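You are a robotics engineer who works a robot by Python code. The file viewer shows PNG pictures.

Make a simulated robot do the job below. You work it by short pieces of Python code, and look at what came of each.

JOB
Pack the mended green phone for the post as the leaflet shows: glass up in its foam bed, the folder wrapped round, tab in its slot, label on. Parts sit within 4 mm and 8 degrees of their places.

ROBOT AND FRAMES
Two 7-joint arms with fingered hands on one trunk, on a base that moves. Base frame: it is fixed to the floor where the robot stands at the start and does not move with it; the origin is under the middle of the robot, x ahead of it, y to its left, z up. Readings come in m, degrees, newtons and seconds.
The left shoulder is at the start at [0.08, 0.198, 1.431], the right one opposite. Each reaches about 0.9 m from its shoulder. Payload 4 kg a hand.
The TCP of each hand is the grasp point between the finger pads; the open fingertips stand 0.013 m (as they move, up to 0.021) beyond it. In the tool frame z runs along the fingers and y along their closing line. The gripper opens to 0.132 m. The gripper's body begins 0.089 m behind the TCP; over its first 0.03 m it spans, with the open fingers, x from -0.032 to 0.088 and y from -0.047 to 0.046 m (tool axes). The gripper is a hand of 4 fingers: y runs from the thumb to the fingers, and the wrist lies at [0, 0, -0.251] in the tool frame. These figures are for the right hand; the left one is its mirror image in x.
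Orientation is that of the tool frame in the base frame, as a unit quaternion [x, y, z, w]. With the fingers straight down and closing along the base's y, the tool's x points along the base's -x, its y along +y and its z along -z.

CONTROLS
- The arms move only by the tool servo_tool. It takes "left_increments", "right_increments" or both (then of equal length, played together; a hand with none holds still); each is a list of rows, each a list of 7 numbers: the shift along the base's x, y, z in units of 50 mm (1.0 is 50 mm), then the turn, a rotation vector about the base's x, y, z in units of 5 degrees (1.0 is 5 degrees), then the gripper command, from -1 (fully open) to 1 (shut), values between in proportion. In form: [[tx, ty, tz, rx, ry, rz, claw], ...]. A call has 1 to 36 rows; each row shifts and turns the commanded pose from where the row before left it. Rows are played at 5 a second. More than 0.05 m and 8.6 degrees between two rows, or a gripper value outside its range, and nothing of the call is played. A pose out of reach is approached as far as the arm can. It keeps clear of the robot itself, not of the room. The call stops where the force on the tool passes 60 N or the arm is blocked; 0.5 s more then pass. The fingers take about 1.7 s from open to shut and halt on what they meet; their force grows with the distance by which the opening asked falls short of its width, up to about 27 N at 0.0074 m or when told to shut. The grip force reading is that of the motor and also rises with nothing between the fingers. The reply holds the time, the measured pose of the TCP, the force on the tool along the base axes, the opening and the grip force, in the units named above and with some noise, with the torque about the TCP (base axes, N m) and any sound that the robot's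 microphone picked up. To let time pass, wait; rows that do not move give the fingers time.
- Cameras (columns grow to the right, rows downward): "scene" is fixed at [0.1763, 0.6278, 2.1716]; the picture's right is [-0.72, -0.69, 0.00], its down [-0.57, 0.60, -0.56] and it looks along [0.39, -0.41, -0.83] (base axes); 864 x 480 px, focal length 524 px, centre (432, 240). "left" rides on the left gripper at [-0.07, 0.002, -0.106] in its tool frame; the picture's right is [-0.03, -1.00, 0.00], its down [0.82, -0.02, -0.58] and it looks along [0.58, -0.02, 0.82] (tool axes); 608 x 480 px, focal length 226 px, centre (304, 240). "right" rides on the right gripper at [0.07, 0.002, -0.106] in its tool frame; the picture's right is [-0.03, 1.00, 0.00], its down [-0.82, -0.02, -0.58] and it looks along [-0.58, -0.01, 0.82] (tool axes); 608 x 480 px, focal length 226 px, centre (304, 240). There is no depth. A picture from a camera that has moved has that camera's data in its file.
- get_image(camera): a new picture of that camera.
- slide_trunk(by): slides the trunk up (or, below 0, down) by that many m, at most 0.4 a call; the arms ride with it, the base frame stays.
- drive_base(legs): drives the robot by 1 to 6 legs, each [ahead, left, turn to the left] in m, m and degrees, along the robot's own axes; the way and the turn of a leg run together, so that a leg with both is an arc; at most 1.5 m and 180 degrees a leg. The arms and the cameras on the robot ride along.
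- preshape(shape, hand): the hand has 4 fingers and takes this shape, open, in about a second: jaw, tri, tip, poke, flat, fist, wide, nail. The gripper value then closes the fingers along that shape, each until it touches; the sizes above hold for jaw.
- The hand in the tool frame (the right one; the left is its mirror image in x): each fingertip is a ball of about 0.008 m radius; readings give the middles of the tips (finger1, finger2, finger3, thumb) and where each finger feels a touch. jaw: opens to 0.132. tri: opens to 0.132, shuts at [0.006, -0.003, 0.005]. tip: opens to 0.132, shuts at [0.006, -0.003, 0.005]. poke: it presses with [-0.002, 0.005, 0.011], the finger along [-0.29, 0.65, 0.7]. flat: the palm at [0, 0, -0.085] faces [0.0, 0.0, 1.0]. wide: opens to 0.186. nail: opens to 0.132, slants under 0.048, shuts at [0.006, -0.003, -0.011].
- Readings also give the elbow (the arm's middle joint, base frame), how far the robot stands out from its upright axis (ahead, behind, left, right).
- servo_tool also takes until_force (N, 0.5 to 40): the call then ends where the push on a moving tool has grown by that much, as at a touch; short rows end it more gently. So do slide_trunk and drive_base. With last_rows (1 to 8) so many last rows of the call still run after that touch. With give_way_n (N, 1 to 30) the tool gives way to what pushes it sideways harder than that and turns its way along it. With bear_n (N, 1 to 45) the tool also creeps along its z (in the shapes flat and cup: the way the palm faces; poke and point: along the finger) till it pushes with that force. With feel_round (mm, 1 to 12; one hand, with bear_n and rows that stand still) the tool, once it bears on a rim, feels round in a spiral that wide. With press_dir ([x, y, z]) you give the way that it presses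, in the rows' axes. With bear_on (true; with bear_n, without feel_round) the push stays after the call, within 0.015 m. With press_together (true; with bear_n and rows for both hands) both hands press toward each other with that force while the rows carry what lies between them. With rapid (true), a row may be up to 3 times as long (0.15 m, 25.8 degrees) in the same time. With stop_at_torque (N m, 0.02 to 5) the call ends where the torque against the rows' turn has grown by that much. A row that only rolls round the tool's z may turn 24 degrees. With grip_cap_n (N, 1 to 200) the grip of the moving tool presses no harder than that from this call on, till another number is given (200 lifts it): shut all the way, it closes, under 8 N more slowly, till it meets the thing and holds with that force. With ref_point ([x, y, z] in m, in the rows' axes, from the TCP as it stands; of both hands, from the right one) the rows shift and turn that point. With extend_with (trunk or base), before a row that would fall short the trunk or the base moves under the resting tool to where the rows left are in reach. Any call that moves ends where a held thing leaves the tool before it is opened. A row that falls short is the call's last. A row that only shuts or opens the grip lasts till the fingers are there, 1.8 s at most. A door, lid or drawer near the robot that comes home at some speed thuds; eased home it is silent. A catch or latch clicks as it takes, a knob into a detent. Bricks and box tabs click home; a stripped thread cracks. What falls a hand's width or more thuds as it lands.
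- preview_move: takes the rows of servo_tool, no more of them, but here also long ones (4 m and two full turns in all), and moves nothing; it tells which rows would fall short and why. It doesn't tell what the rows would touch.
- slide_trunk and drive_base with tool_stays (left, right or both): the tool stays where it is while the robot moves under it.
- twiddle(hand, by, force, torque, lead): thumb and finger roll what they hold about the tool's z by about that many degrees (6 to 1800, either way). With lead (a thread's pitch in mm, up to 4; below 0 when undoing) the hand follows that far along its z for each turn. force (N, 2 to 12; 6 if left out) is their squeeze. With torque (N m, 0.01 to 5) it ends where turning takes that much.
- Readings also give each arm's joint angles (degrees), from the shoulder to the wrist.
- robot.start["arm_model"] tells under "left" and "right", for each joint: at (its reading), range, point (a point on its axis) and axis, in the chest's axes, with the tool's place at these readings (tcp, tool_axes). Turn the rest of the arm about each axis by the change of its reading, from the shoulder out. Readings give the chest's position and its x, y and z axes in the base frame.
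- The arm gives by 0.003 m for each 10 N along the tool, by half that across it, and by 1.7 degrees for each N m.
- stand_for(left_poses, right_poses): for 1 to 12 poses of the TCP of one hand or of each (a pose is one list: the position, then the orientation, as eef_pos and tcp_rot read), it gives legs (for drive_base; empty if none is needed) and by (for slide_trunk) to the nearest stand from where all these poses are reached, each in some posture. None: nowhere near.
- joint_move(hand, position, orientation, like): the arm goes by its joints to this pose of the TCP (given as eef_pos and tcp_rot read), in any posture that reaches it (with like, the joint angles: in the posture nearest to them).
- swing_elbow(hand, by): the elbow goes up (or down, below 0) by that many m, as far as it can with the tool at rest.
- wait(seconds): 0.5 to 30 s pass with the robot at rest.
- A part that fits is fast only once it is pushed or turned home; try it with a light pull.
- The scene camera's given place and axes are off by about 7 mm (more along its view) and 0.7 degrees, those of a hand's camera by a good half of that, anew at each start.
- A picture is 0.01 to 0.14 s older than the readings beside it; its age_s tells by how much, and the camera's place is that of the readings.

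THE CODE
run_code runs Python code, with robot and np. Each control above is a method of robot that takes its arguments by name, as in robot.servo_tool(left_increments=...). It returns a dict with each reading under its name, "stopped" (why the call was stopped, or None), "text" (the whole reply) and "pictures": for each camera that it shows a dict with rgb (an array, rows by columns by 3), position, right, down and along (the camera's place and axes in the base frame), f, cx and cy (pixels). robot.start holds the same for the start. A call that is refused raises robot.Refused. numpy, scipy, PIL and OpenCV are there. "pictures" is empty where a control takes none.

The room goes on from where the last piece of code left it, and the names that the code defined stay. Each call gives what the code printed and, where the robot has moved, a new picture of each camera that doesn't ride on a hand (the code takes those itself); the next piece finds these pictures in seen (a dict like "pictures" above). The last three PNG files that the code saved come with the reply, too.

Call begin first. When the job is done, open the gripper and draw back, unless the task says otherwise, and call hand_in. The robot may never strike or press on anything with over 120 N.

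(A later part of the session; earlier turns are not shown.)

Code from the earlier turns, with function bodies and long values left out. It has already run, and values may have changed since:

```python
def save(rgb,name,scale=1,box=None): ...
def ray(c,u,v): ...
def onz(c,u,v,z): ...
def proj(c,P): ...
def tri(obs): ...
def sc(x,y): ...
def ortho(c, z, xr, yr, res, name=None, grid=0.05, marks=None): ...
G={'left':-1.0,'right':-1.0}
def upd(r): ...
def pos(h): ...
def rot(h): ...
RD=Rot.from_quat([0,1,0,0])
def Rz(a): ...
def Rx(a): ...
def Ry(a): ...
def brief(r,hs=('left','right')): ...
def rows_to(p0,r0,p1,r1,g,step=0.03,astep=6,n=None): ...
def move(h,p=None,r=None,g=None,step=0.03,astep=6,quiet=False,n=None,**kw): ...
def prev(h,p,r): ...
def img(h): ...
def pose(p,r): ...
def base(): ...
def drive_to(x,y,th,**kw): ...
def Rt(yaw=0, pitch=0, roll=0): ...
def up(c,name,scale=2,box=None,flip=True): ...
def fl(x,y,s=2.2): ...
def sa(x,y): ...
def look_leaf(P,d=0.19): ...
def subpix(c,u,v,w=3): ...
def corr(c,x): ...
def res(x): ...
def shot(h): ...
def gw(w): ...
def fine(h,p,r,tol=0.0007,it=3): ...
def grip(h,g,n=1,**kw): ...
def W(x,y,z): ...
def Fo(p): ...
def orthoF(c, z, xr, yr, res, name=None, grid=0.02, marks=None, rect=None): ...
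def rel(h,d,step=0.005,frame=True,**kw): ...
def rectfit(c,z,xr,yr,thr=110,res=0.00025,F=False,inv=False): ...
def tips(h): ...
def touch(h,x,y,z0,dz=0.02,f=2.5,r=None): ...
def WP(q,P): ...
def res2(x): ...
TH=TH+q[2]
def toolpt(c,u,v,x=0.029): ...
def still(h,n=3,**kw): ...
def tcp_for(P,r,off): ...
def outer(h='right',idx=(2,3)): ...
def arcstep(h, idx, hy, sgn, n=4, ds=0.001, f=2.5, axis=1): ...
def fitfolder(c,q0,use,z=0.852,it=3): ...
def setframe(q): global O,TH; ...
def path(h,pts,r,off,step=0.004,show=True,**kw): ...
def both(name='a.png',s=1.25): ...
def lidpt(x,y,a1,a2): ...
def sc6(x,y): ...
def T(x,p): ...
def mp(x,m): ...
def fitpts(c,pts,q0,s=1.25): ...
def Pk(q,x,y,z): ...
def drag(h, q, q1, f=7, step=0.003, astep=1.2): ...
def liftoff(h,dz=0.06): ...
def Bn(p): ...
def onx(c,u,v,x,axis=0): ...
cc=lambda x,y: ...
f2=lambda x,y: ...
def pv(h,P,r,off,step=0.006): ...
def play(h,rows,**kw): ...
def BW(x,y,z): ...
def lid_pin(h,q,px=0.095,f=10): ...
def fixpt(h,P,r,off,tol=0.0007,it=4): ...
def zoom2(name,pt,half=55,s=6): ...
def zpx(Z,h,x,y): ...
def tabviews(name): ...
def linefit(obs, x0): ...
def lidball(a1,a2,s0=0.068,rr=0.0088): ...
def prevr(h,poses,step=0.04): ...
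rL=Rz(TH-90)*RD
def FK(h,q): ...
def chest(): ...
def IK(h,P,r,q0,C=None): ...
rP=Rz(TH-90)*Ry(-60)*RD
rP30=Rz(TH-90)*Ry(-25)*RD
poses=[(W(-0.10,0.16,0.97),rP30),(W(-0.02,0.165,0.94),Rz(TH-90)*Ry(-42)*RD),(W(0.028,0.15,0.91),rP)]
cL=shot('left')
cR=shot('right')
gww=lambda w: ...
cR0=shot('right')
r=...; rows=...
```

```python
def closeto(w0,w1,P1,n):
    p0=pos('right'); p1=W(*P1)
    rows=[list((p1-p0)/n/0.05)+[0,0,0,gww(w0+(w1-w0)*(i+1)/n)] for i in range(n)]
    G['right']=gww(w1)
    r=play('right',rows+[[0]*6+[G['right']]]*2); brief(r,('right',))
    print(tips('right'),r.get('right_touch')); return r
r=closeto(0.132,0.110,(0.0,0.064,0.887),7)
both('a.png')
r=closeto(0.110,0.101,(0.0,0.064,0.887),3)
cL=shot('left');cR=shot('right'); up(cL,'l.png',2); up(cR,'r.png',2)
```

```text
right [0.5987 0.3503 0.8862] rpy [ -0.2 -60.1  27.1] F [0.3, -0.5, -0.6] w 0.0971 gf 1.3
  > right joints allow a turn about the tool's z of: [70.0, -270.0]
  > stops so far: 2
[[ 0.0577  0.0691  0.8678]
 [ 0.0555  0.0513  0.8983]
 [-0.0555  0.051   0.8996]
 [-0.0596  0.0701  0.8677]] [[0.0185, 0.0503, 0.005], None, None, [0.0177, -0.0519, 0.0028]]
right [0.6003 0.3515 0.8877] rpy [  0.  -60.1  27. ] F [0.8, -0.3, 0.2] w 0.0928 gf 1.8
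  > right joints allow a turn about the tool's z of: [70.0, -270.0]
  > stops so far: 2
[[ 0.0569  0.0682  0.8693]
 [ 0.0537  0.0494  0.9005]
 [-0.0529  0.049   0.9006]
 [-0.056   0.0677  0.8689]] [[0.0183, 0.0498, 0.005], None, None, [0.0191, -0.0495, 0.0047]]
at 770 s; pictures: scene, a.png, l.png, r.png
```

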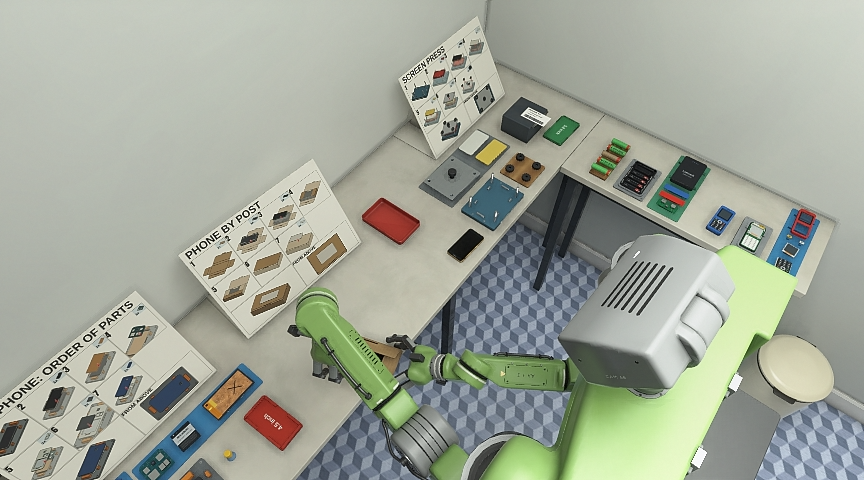

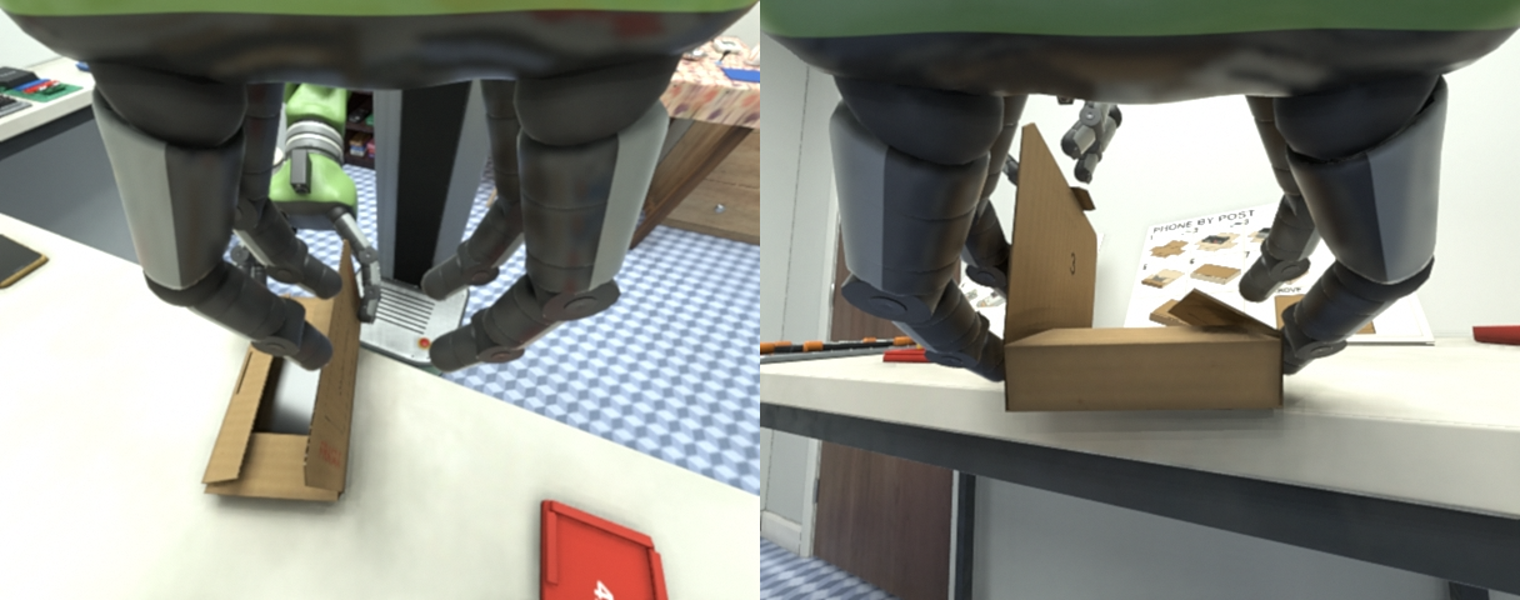

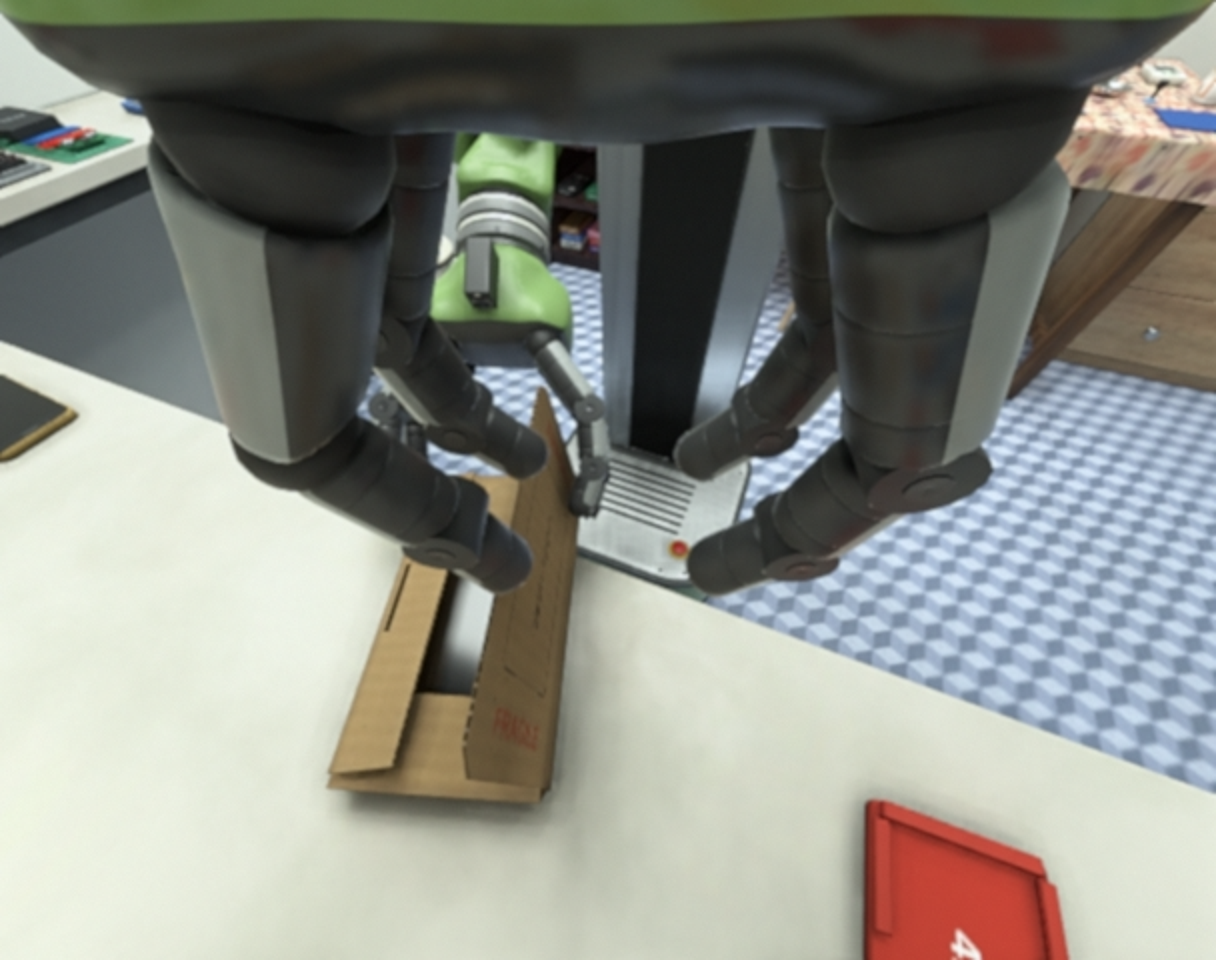

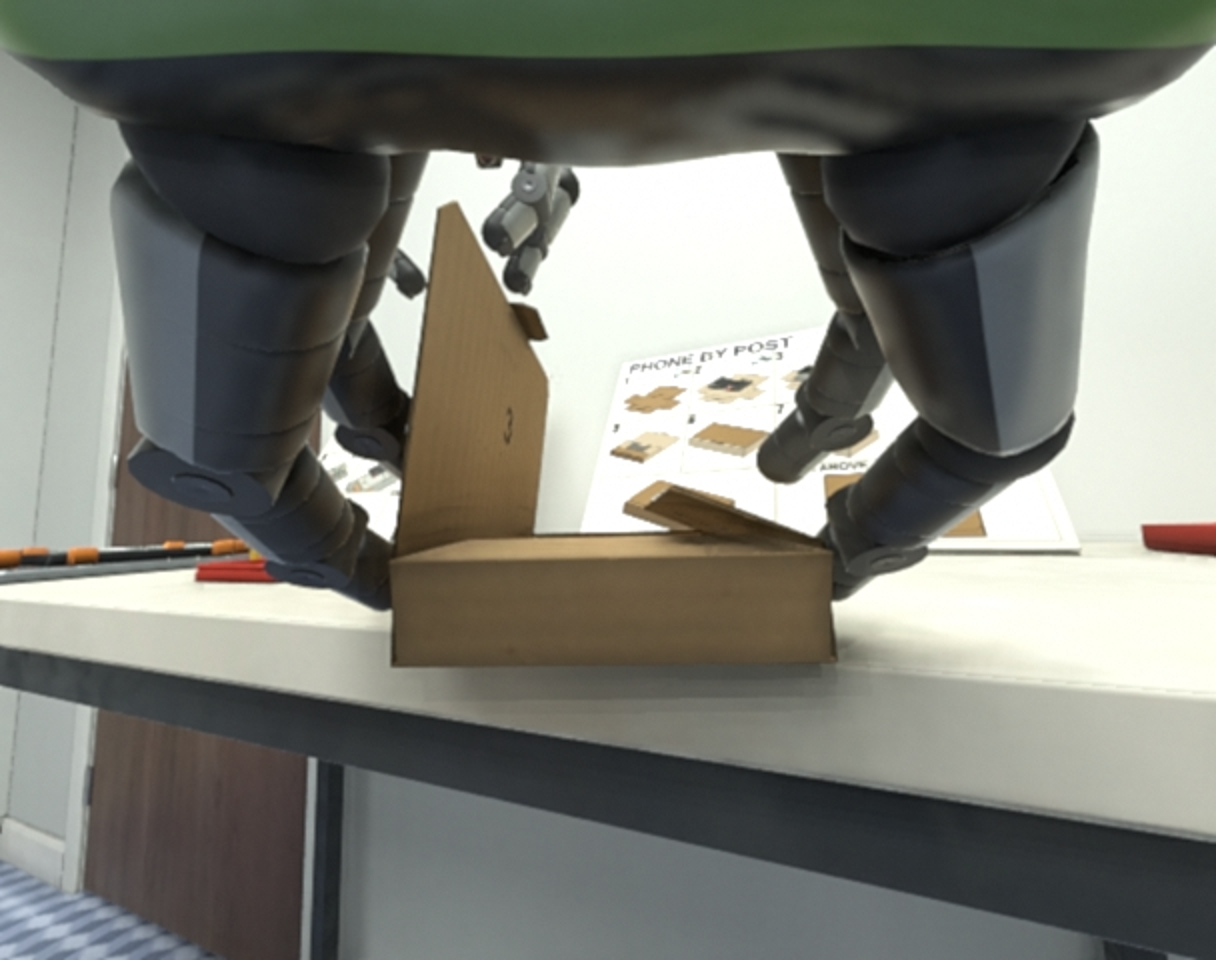

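```python
offL=np.array([0,0.028,0.005])
def lb(ph,s=0.074,rr=0.0095,H=(0.0475,0.880)):
    a=np.radians(ph); return (H[0]+s*np.cos(a)+rr*np.sin(a),-0.006,H[1]+s*np.sin(a)-rr*np.cos(a))
path('left',[(0.056,-0.006,1.0)],rL,offL,step=0.012)
r=path('left',[(0.056,-0.006,0.954)],rL,offL,step=0.005,until_force=2.5)
if not r['stopped']:
    r=path('left',[lb(a) for a in range(100,161,5)],rL,offL,step=0.0035,until_force=6)
print(r.get('left_touch'),r.get('right_touch'),r['right_force'],r['right_grip_width'])
cL=shot('left');cR=shot('right'); up(cL,'l.png',2); up(cR,'r.png',2)
```

```text
left pt [ 0.0555 -0.0057  0.998 ] F [ 0.1  0.2 -0.3] [] 
  > stops so far: 2
left pt [ 0.0556 -0.006   0.9539] F [-0.4  0.7  0. ] [] 
  > stops so far: 2
left pt [-0.0188 -0.0059  0.9154] F [-0.3 -0.1  0.8] [False, True, False, False] 
  > stops so far: 2
[None, [0.0228, 0.0268, 0.0143], None, None] [[0.0187, 0.0509, 0.005], None, None, [0.0182, -0.0514, 0.0066]] [0.2, -0.3, -0.3] 0.0978
at 780 s; pictures: scene, l.png, r.png
```

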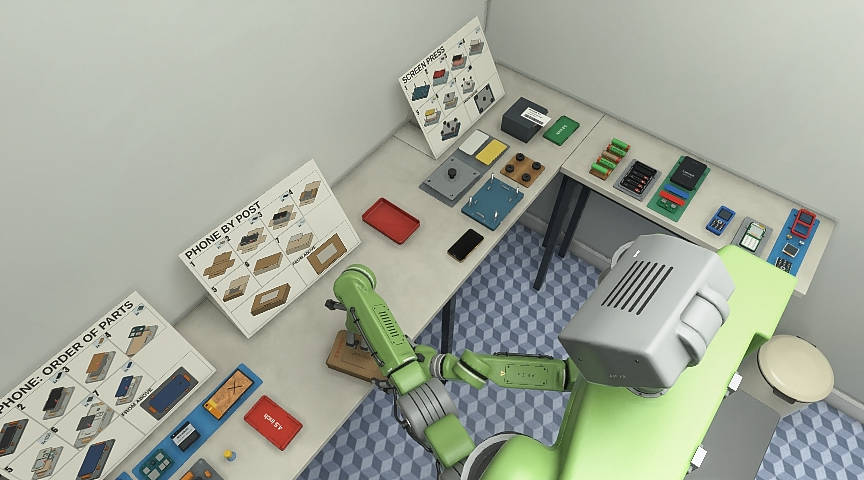

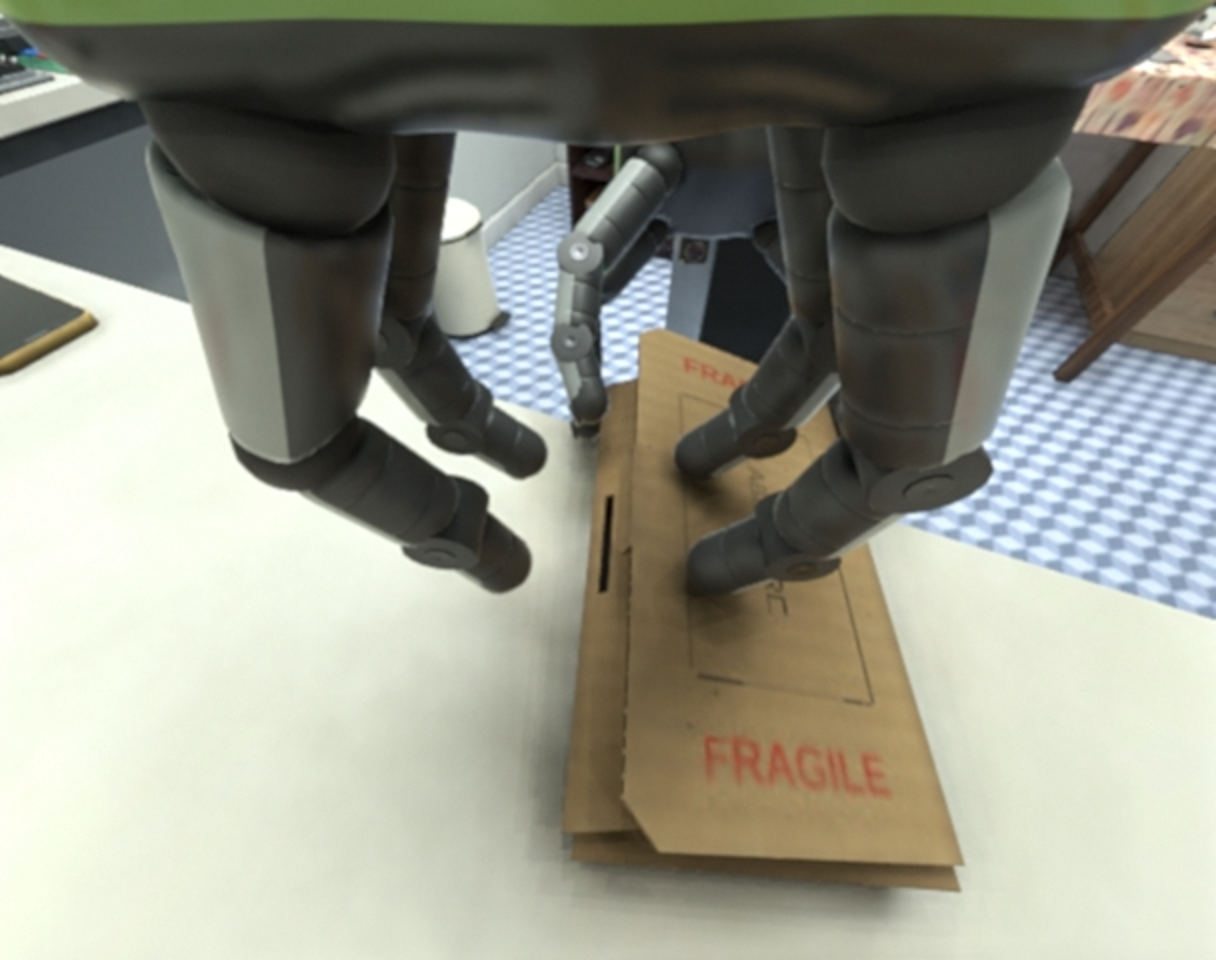

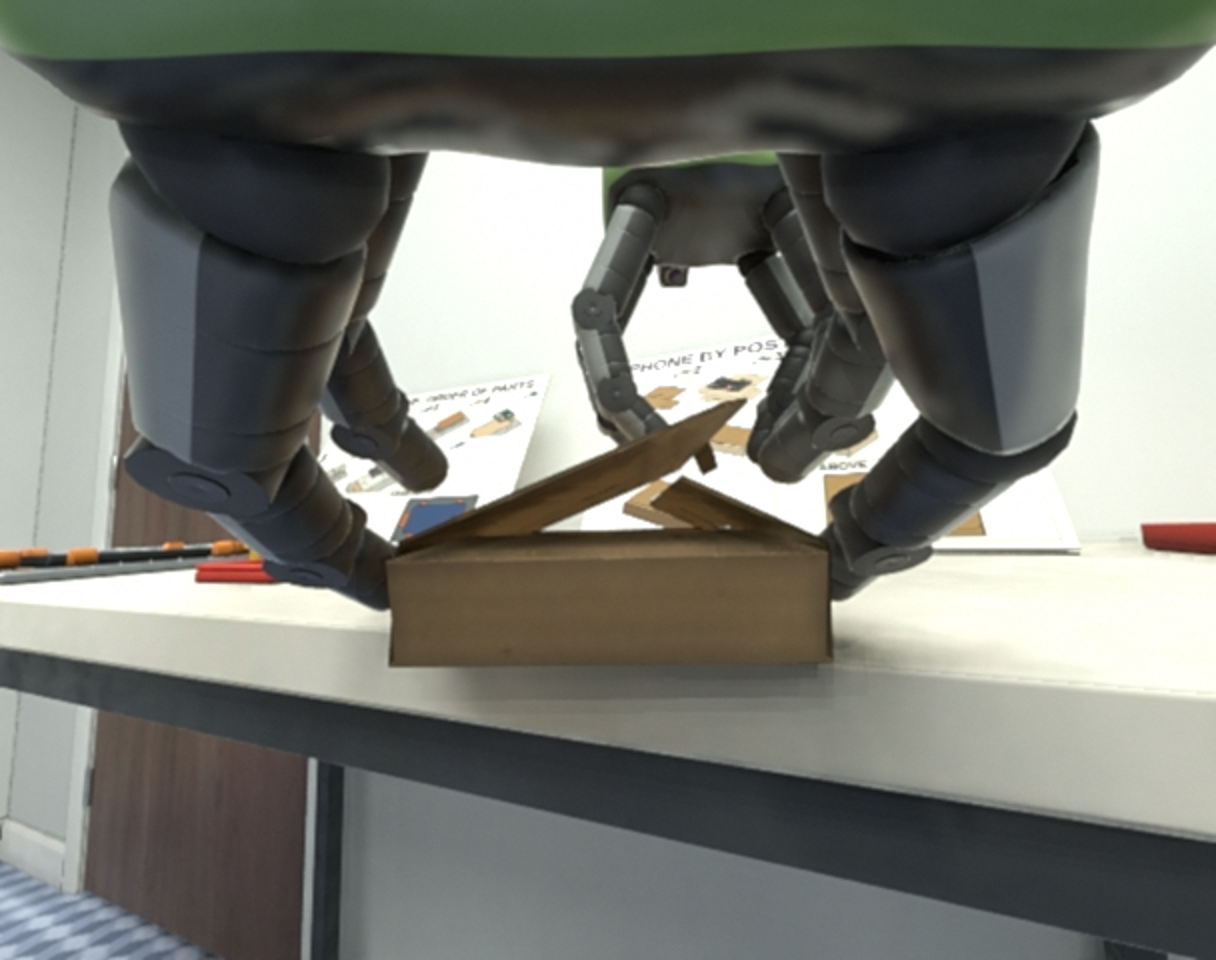

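```python
r=path('left',[lb(165),lb(170.5)],rL,offL,step=0.002,until_force=3)
print(r.get('left_touch'),r.get('right_touch'),r['right_force'],r['right_grip_width'])
Z=zoom2('z1.png',(-0.044,0,0.884),half=52,s=6)
```

```text
left pt [-0.0229 -0.0078  0.9002] F [-0.2  1.2  1.5] [False, True, False, False] 
  > stops so far: 2
[None, [0.0231, 0.0269, 0.0148], None, None] [[0.0187, 0.0505, 0.0053], None, None, [0.0178, -0.0509, 0.0063]] [-0.3, -0.9, -0.4] 0.0978
at 783 s; pictures: scene, z1.png
```

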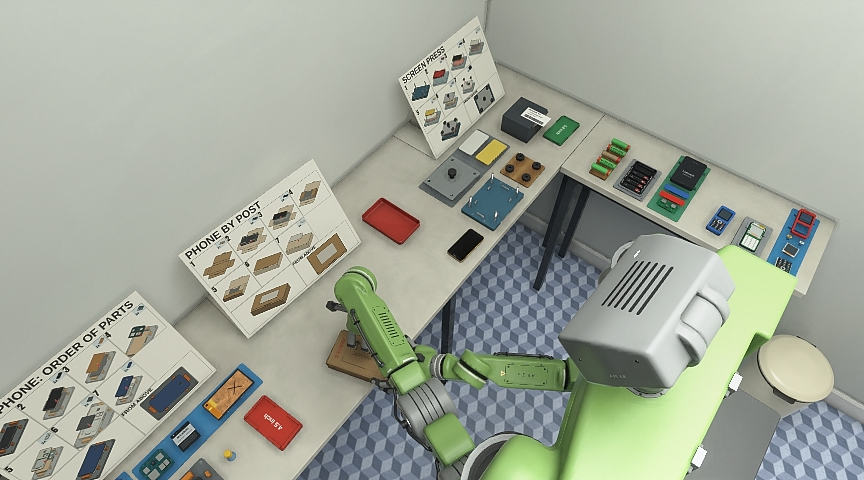

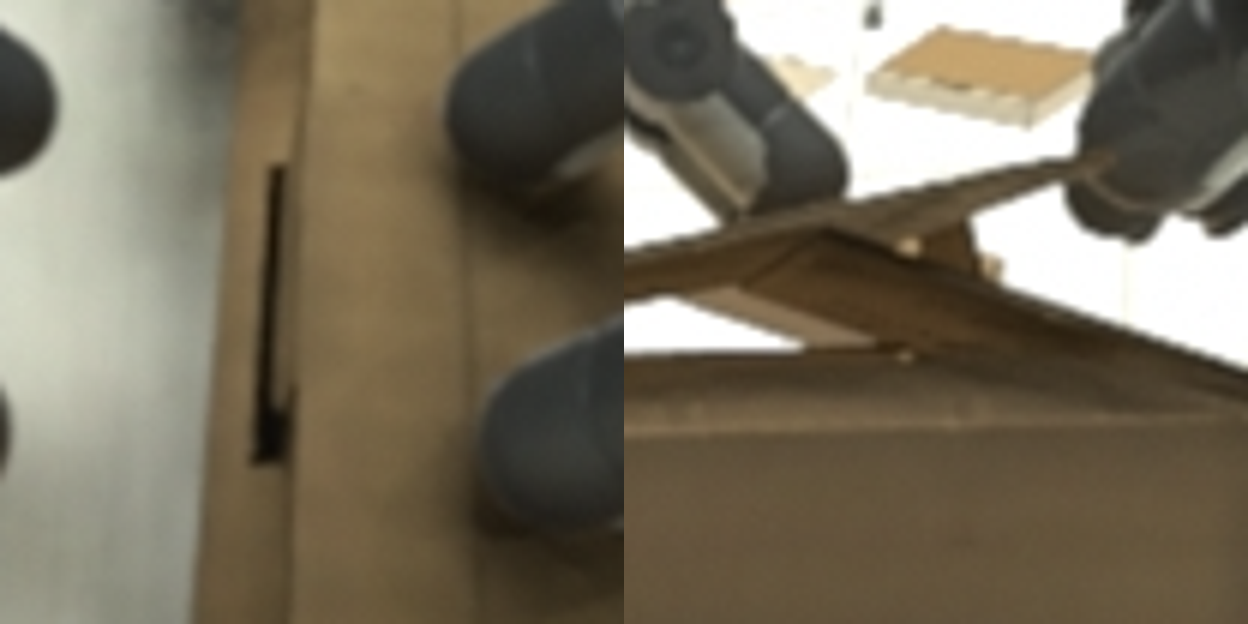

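```python
r=path('left',[(-0.025,-0.006,0.894)],rL,offL,step=0.001,until_force=3)
print(r.get('left_touch'),r.get('right_touch'),r['right_force'],r['right_grip_width'])
Z=zoom2('z1.png',(-0.044,0,0.884),half=52,s=6)
```

```text
left pt [-0.0246 -0.0045  0.8966] F [ 0.6 -0.9  1.9] [False, True, False, False] 
  > stops so far: 2
[None, [0.0169, 0.0273, 0.0147], None, None] [[0.0189, 0.0496, 0.0046], None, None, [0.0179, -0.0506, 0.0058]] [0.3, -1.4, 1.1] 0.0978
at 784 s; pictures: scene, z1.png
```

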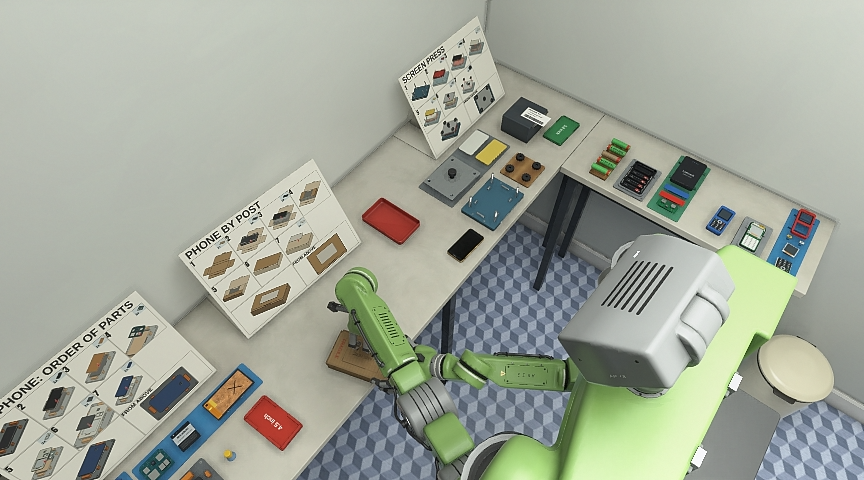

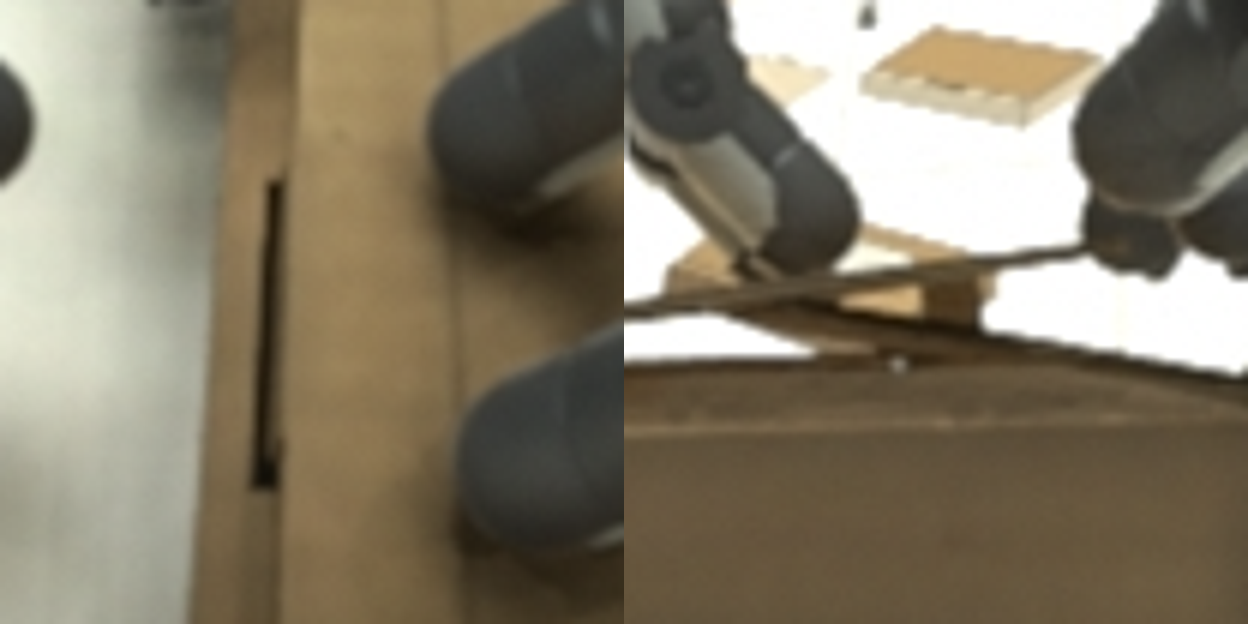

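```python
r=path('left',[(-0.026,-0.006,0.8885)],rL,offL,step=0.001,until_force=5)
print(r.get('left_touch'),r.get('right_touch'),r['right_force'],r['right_grip_width'])
print([l for l in r['text'].split('\n') if 'sound' in l.lower() or 'click' in l.lower()])
Z=zoom2('z1.png',(-0.044,0,0.884),half=52,s=6)
```

```text
left pt [-0.0267 -0.0045  0.8889] F [0.9 1.9 4.8] [True, True, False, False] 
  > heard: click, click, click
  > stops so far: 2
[[-0.0171, 0.0282, 0.0145], [0.0217, 0.0283, 0.0138], None, None] [[0.0185, 0.0499, 0.0054], None, None, [0.0181, -0.0507, 0.0056]] [0.4, -1.3, -0.5] 0.0978
['heard: click, click, click']
at 786 s; pictures: scene, z1.png
```

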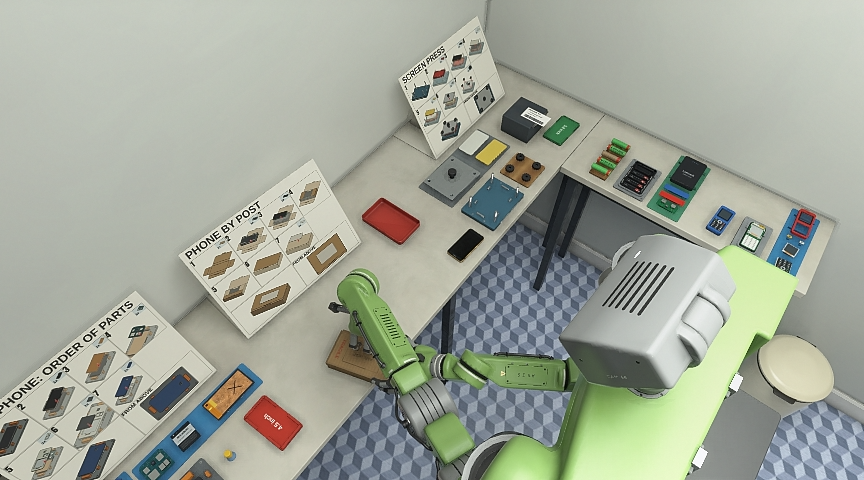

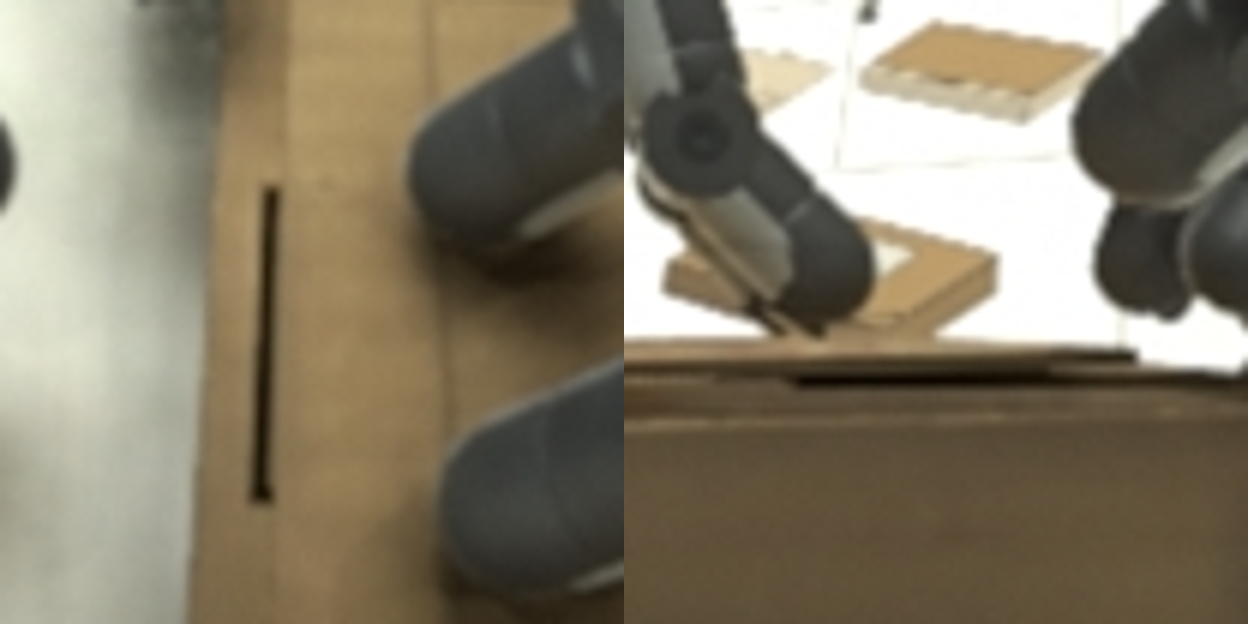

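```python
r=still('left',5,bear_n=8); print(tips('left')[:2],r['left_force'],[l for l in r['text'].split('\n') if 'heard' in l])
rel('left',[0,0,0.007],step=0.001)
rel('left',[0,0,0.03],step=0.005)
cL=shot('left');cR=shot('right'); up(cL,'l.png',2); up(cR,'r.png',2)
```

```text
[[-0.0273 -0.0225  0.8892]
 [-0.0269  0.013   0.8894]] [-2.8, 0.8, 7.2] []
left Fo [-0.0547 -0.0052  0.8959] F [-0.3, 0.7, -0.3] 
left Fo [-0.0561 -0.0033  0.9266] F [0.6, 0.0, -0.2] 
  > heard: click
at 791 s; pictures: scene, l.png, r.png
```

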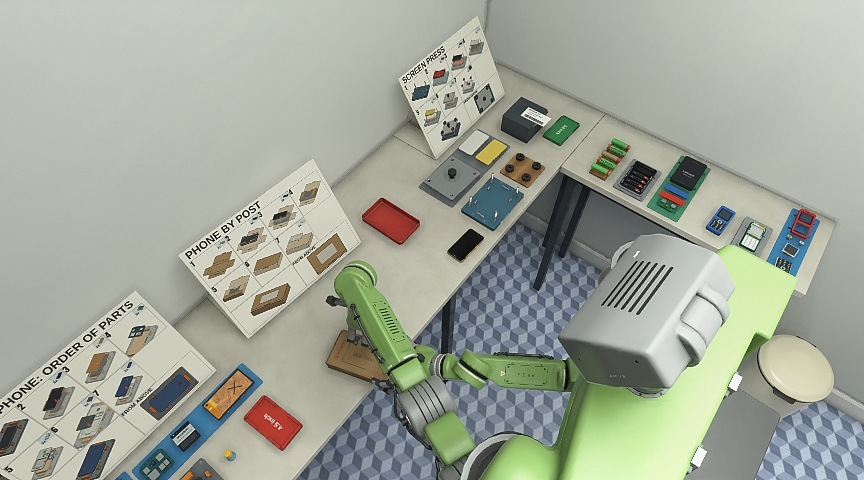

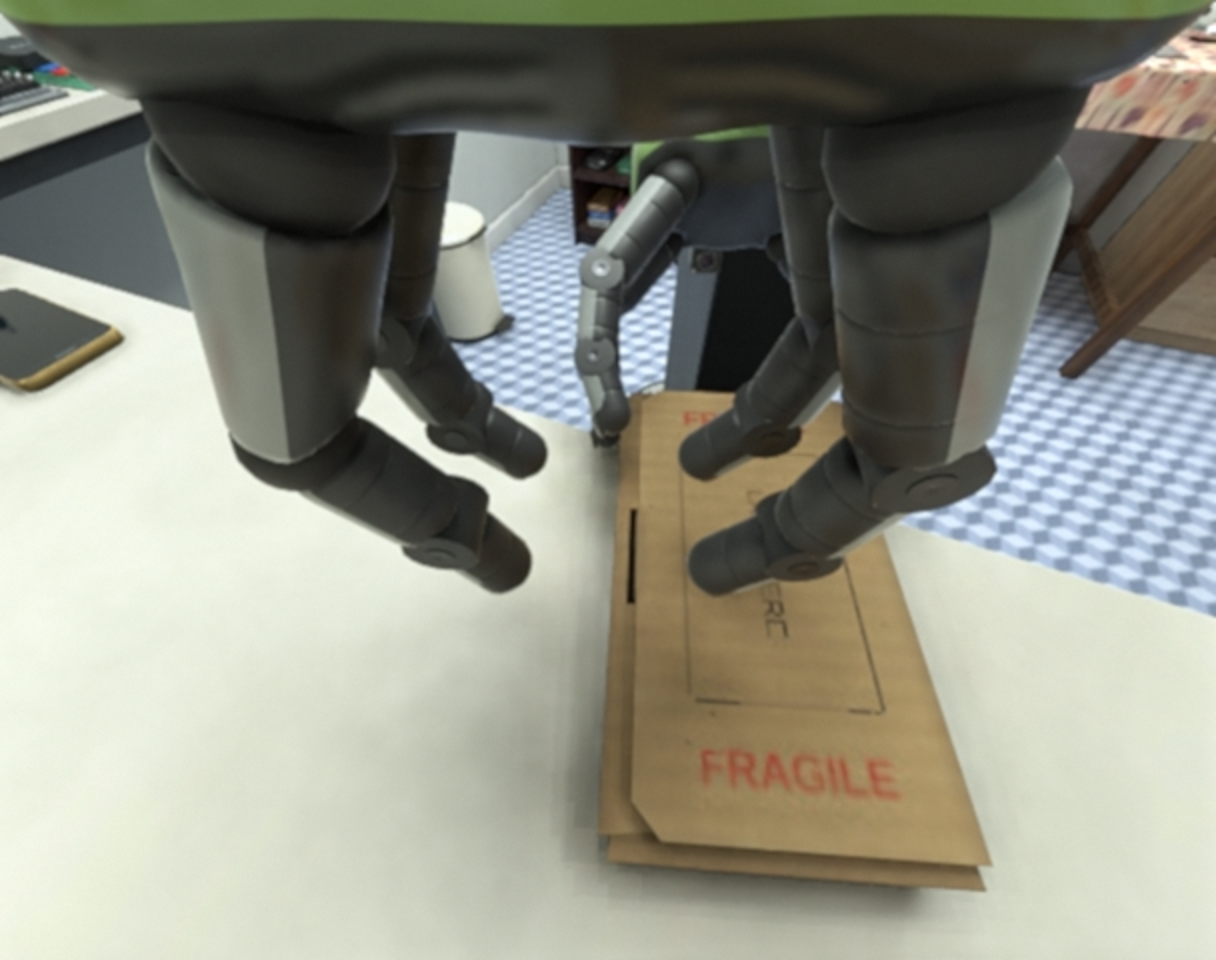

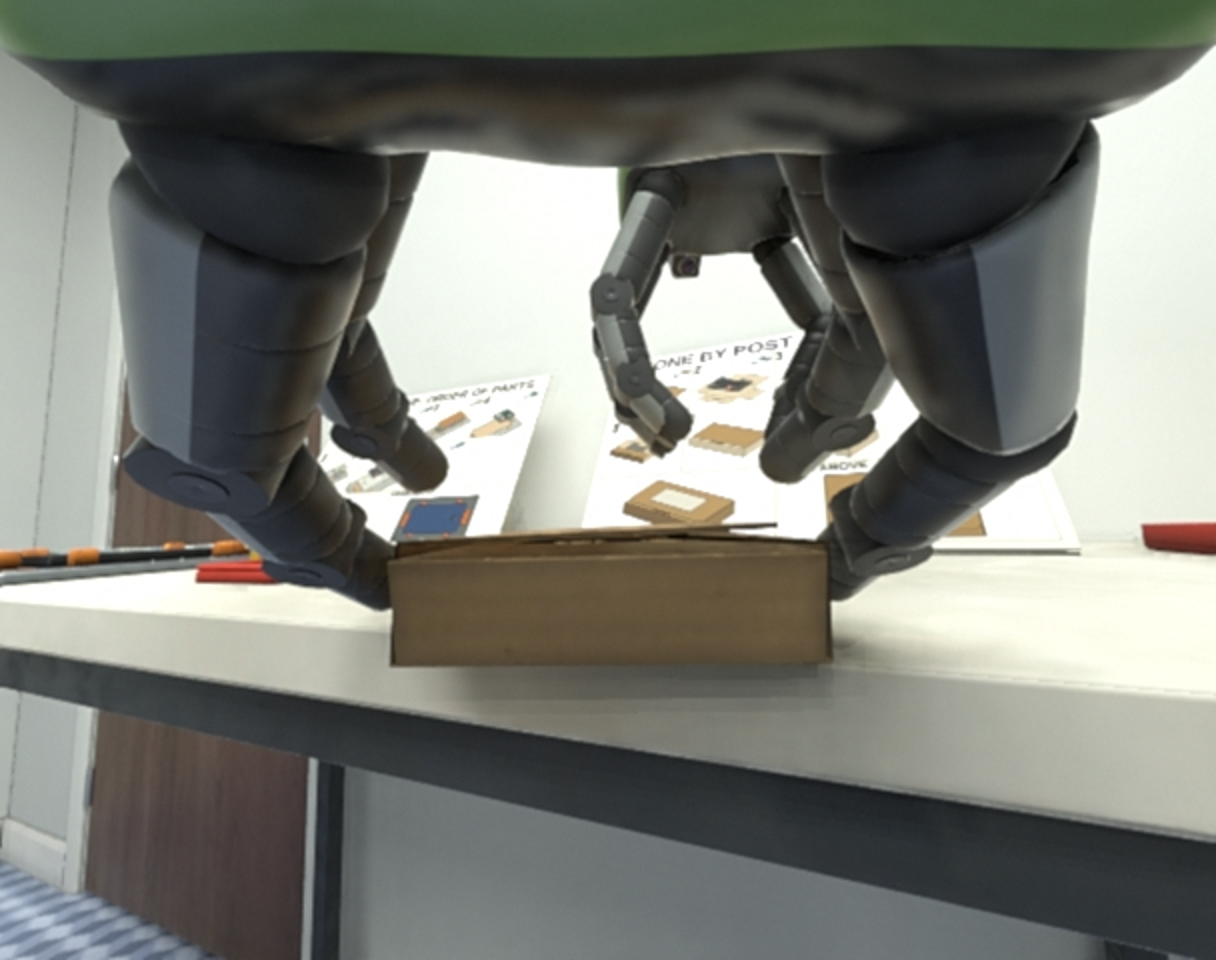

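```python
r=closeto(0.101,0.135,(0.0,0.064,0.887),10)
r=still('right',5); print([l for l in r['text'].split('\n') if 'heard' in l])
cL=shot('left');cR=shot('right'); up(cL,'l.png',2); up(cR,'r.png',2)
```

```text
right [0.5989 0.3505 0.8861] rpy [  0.1 -60.1  26.8] F [0.6, 0.2, 0.7] w 0.1317 gf 0.1
  > right joints allow a turn about the tool's z of: [70.0, -280.0]
  > stops so far: 2
[[ 0.0743  0.0695  0.8687]
 [ 0.0743  0.0521  0.8988]
 [-0.0757  0.0515  0.8988]
 [-0.0767  0.0711  0.8682]] None
[]
at 798 s; pictures: scene, l.png, r.png
```

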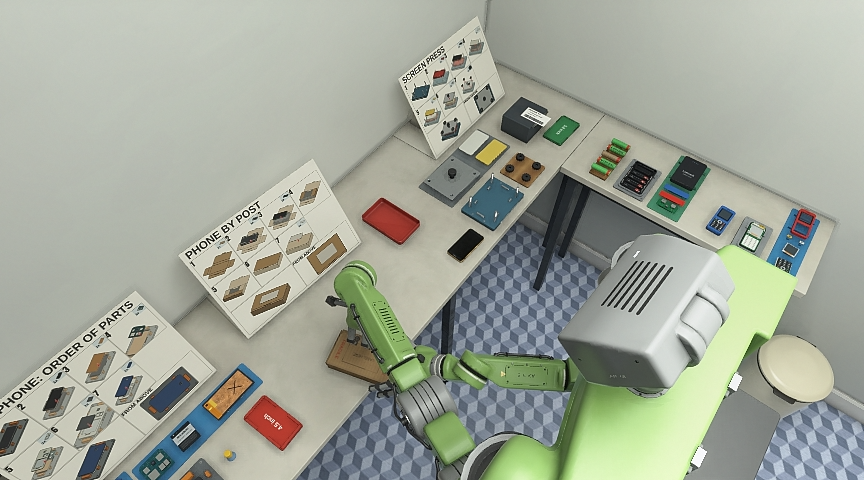

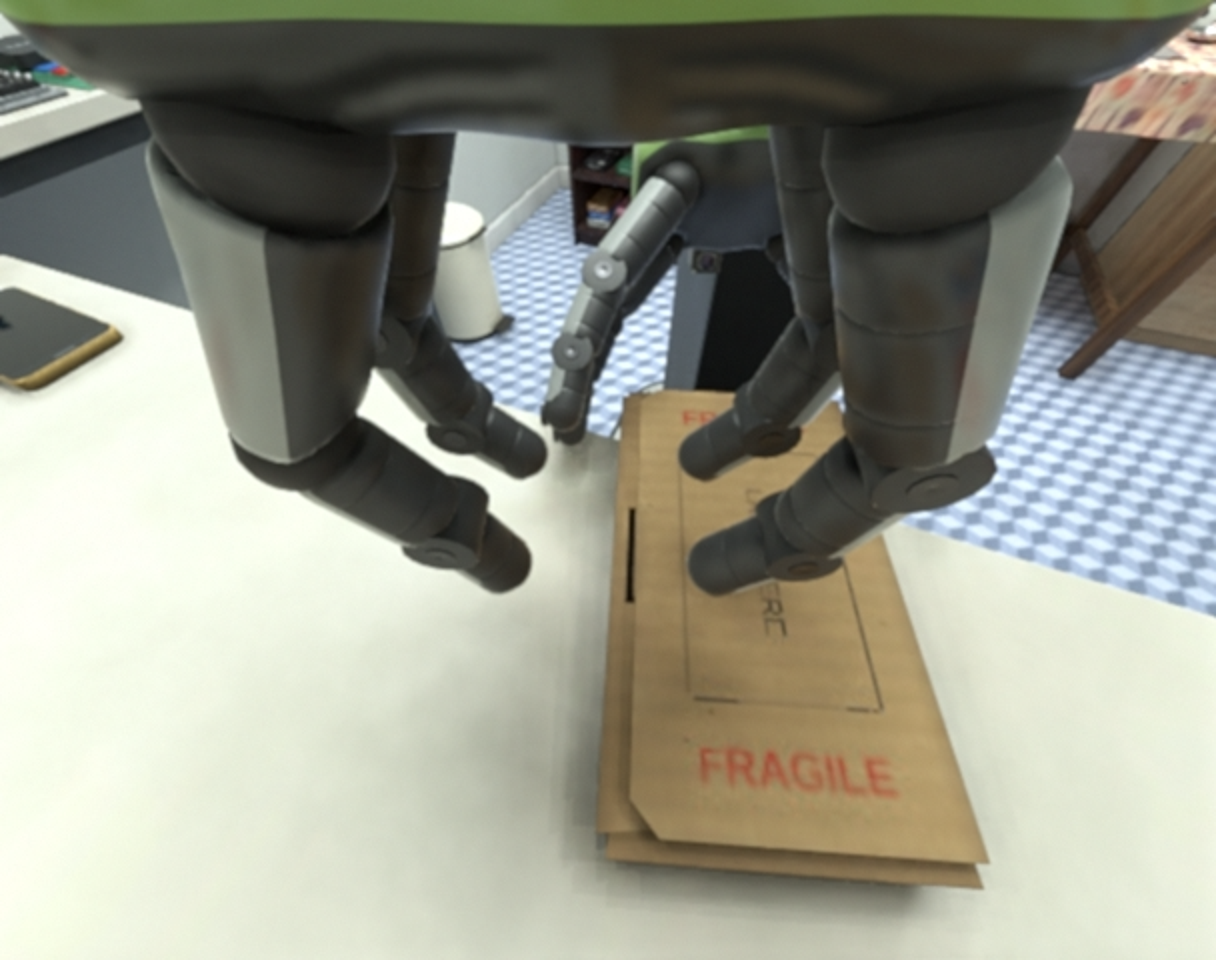

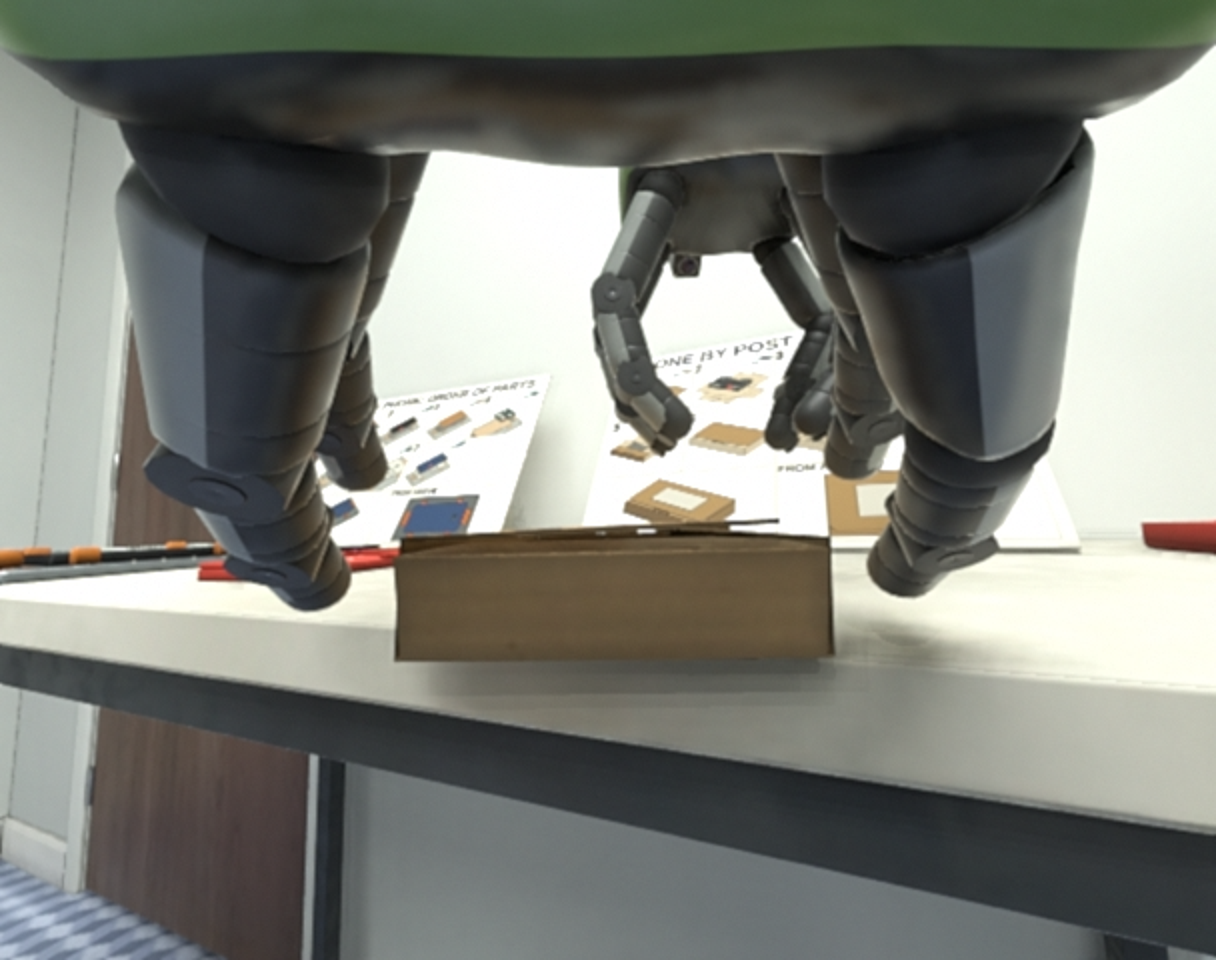

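```python
for n,p,z in (('sideFarF',(608,859),0.874),('sideFarB',(983,887),0.874),('lidFarB',(988,860),0.880),('lidFarCh',(657,838),0.882),('f2Far',(597,831),0.878),('f2Near',(622,396),0.878),('lidNearCh',(666,391),0.882),('slotFar',(630,602),0.879),('slotNear',(632,508),0.879)):
    print(n,Fo(onz(cL,*f2(*p),z)))
for n,p in dict(baseB=(396,660),baseF=(834,657),topF=(829,537),topB=(401,538),lid=(777,521)).items():
    print(n,onx(cR,*f2(*p),0.0835 if n not in('lid',) else 0.078,1))
move('right',W(0.0,0.13,0.895),rP,step=0.012,quiet=True)
move('left',W(0.0,-0.05,0.97),rL,step=0.015,quiet=True)
cL=shot('left');cR=shot('right'); up(cL,'l.png',2); up(cR,'r.png',2)
```

```text
sideFarF [-0.0559 -0.0883  0.874 ]
sideFarB [ 0.0417 -0.093   0.874 ]
lidFarB [ 0.0417 -0.0871  0.88  ]
lidFarCh [-0.0432 -0.0833  0.882 ]
f2Far [-0.0589 -0.0822  0.878 ]
f2Near [-0.0506  0.0827  0.878 ]
lidNearCh [-0.0299  0.0819  0.882 ]
slotFar [-0.0488 -0.0192  0.879 ]
slotNear [-0.0472  0.0191  0.879 ]
baseB [0.0485 0.0835 0.8525]
baseF [-0.05    0.0835  0.8506]
topF [-0.0507  0.0835  0.8775]
topB [0.048  0.0835 0.8795]
lid [-0.0409  0.078   0.8814]
at 801 s; pictures: scene, l.png, r.png
```

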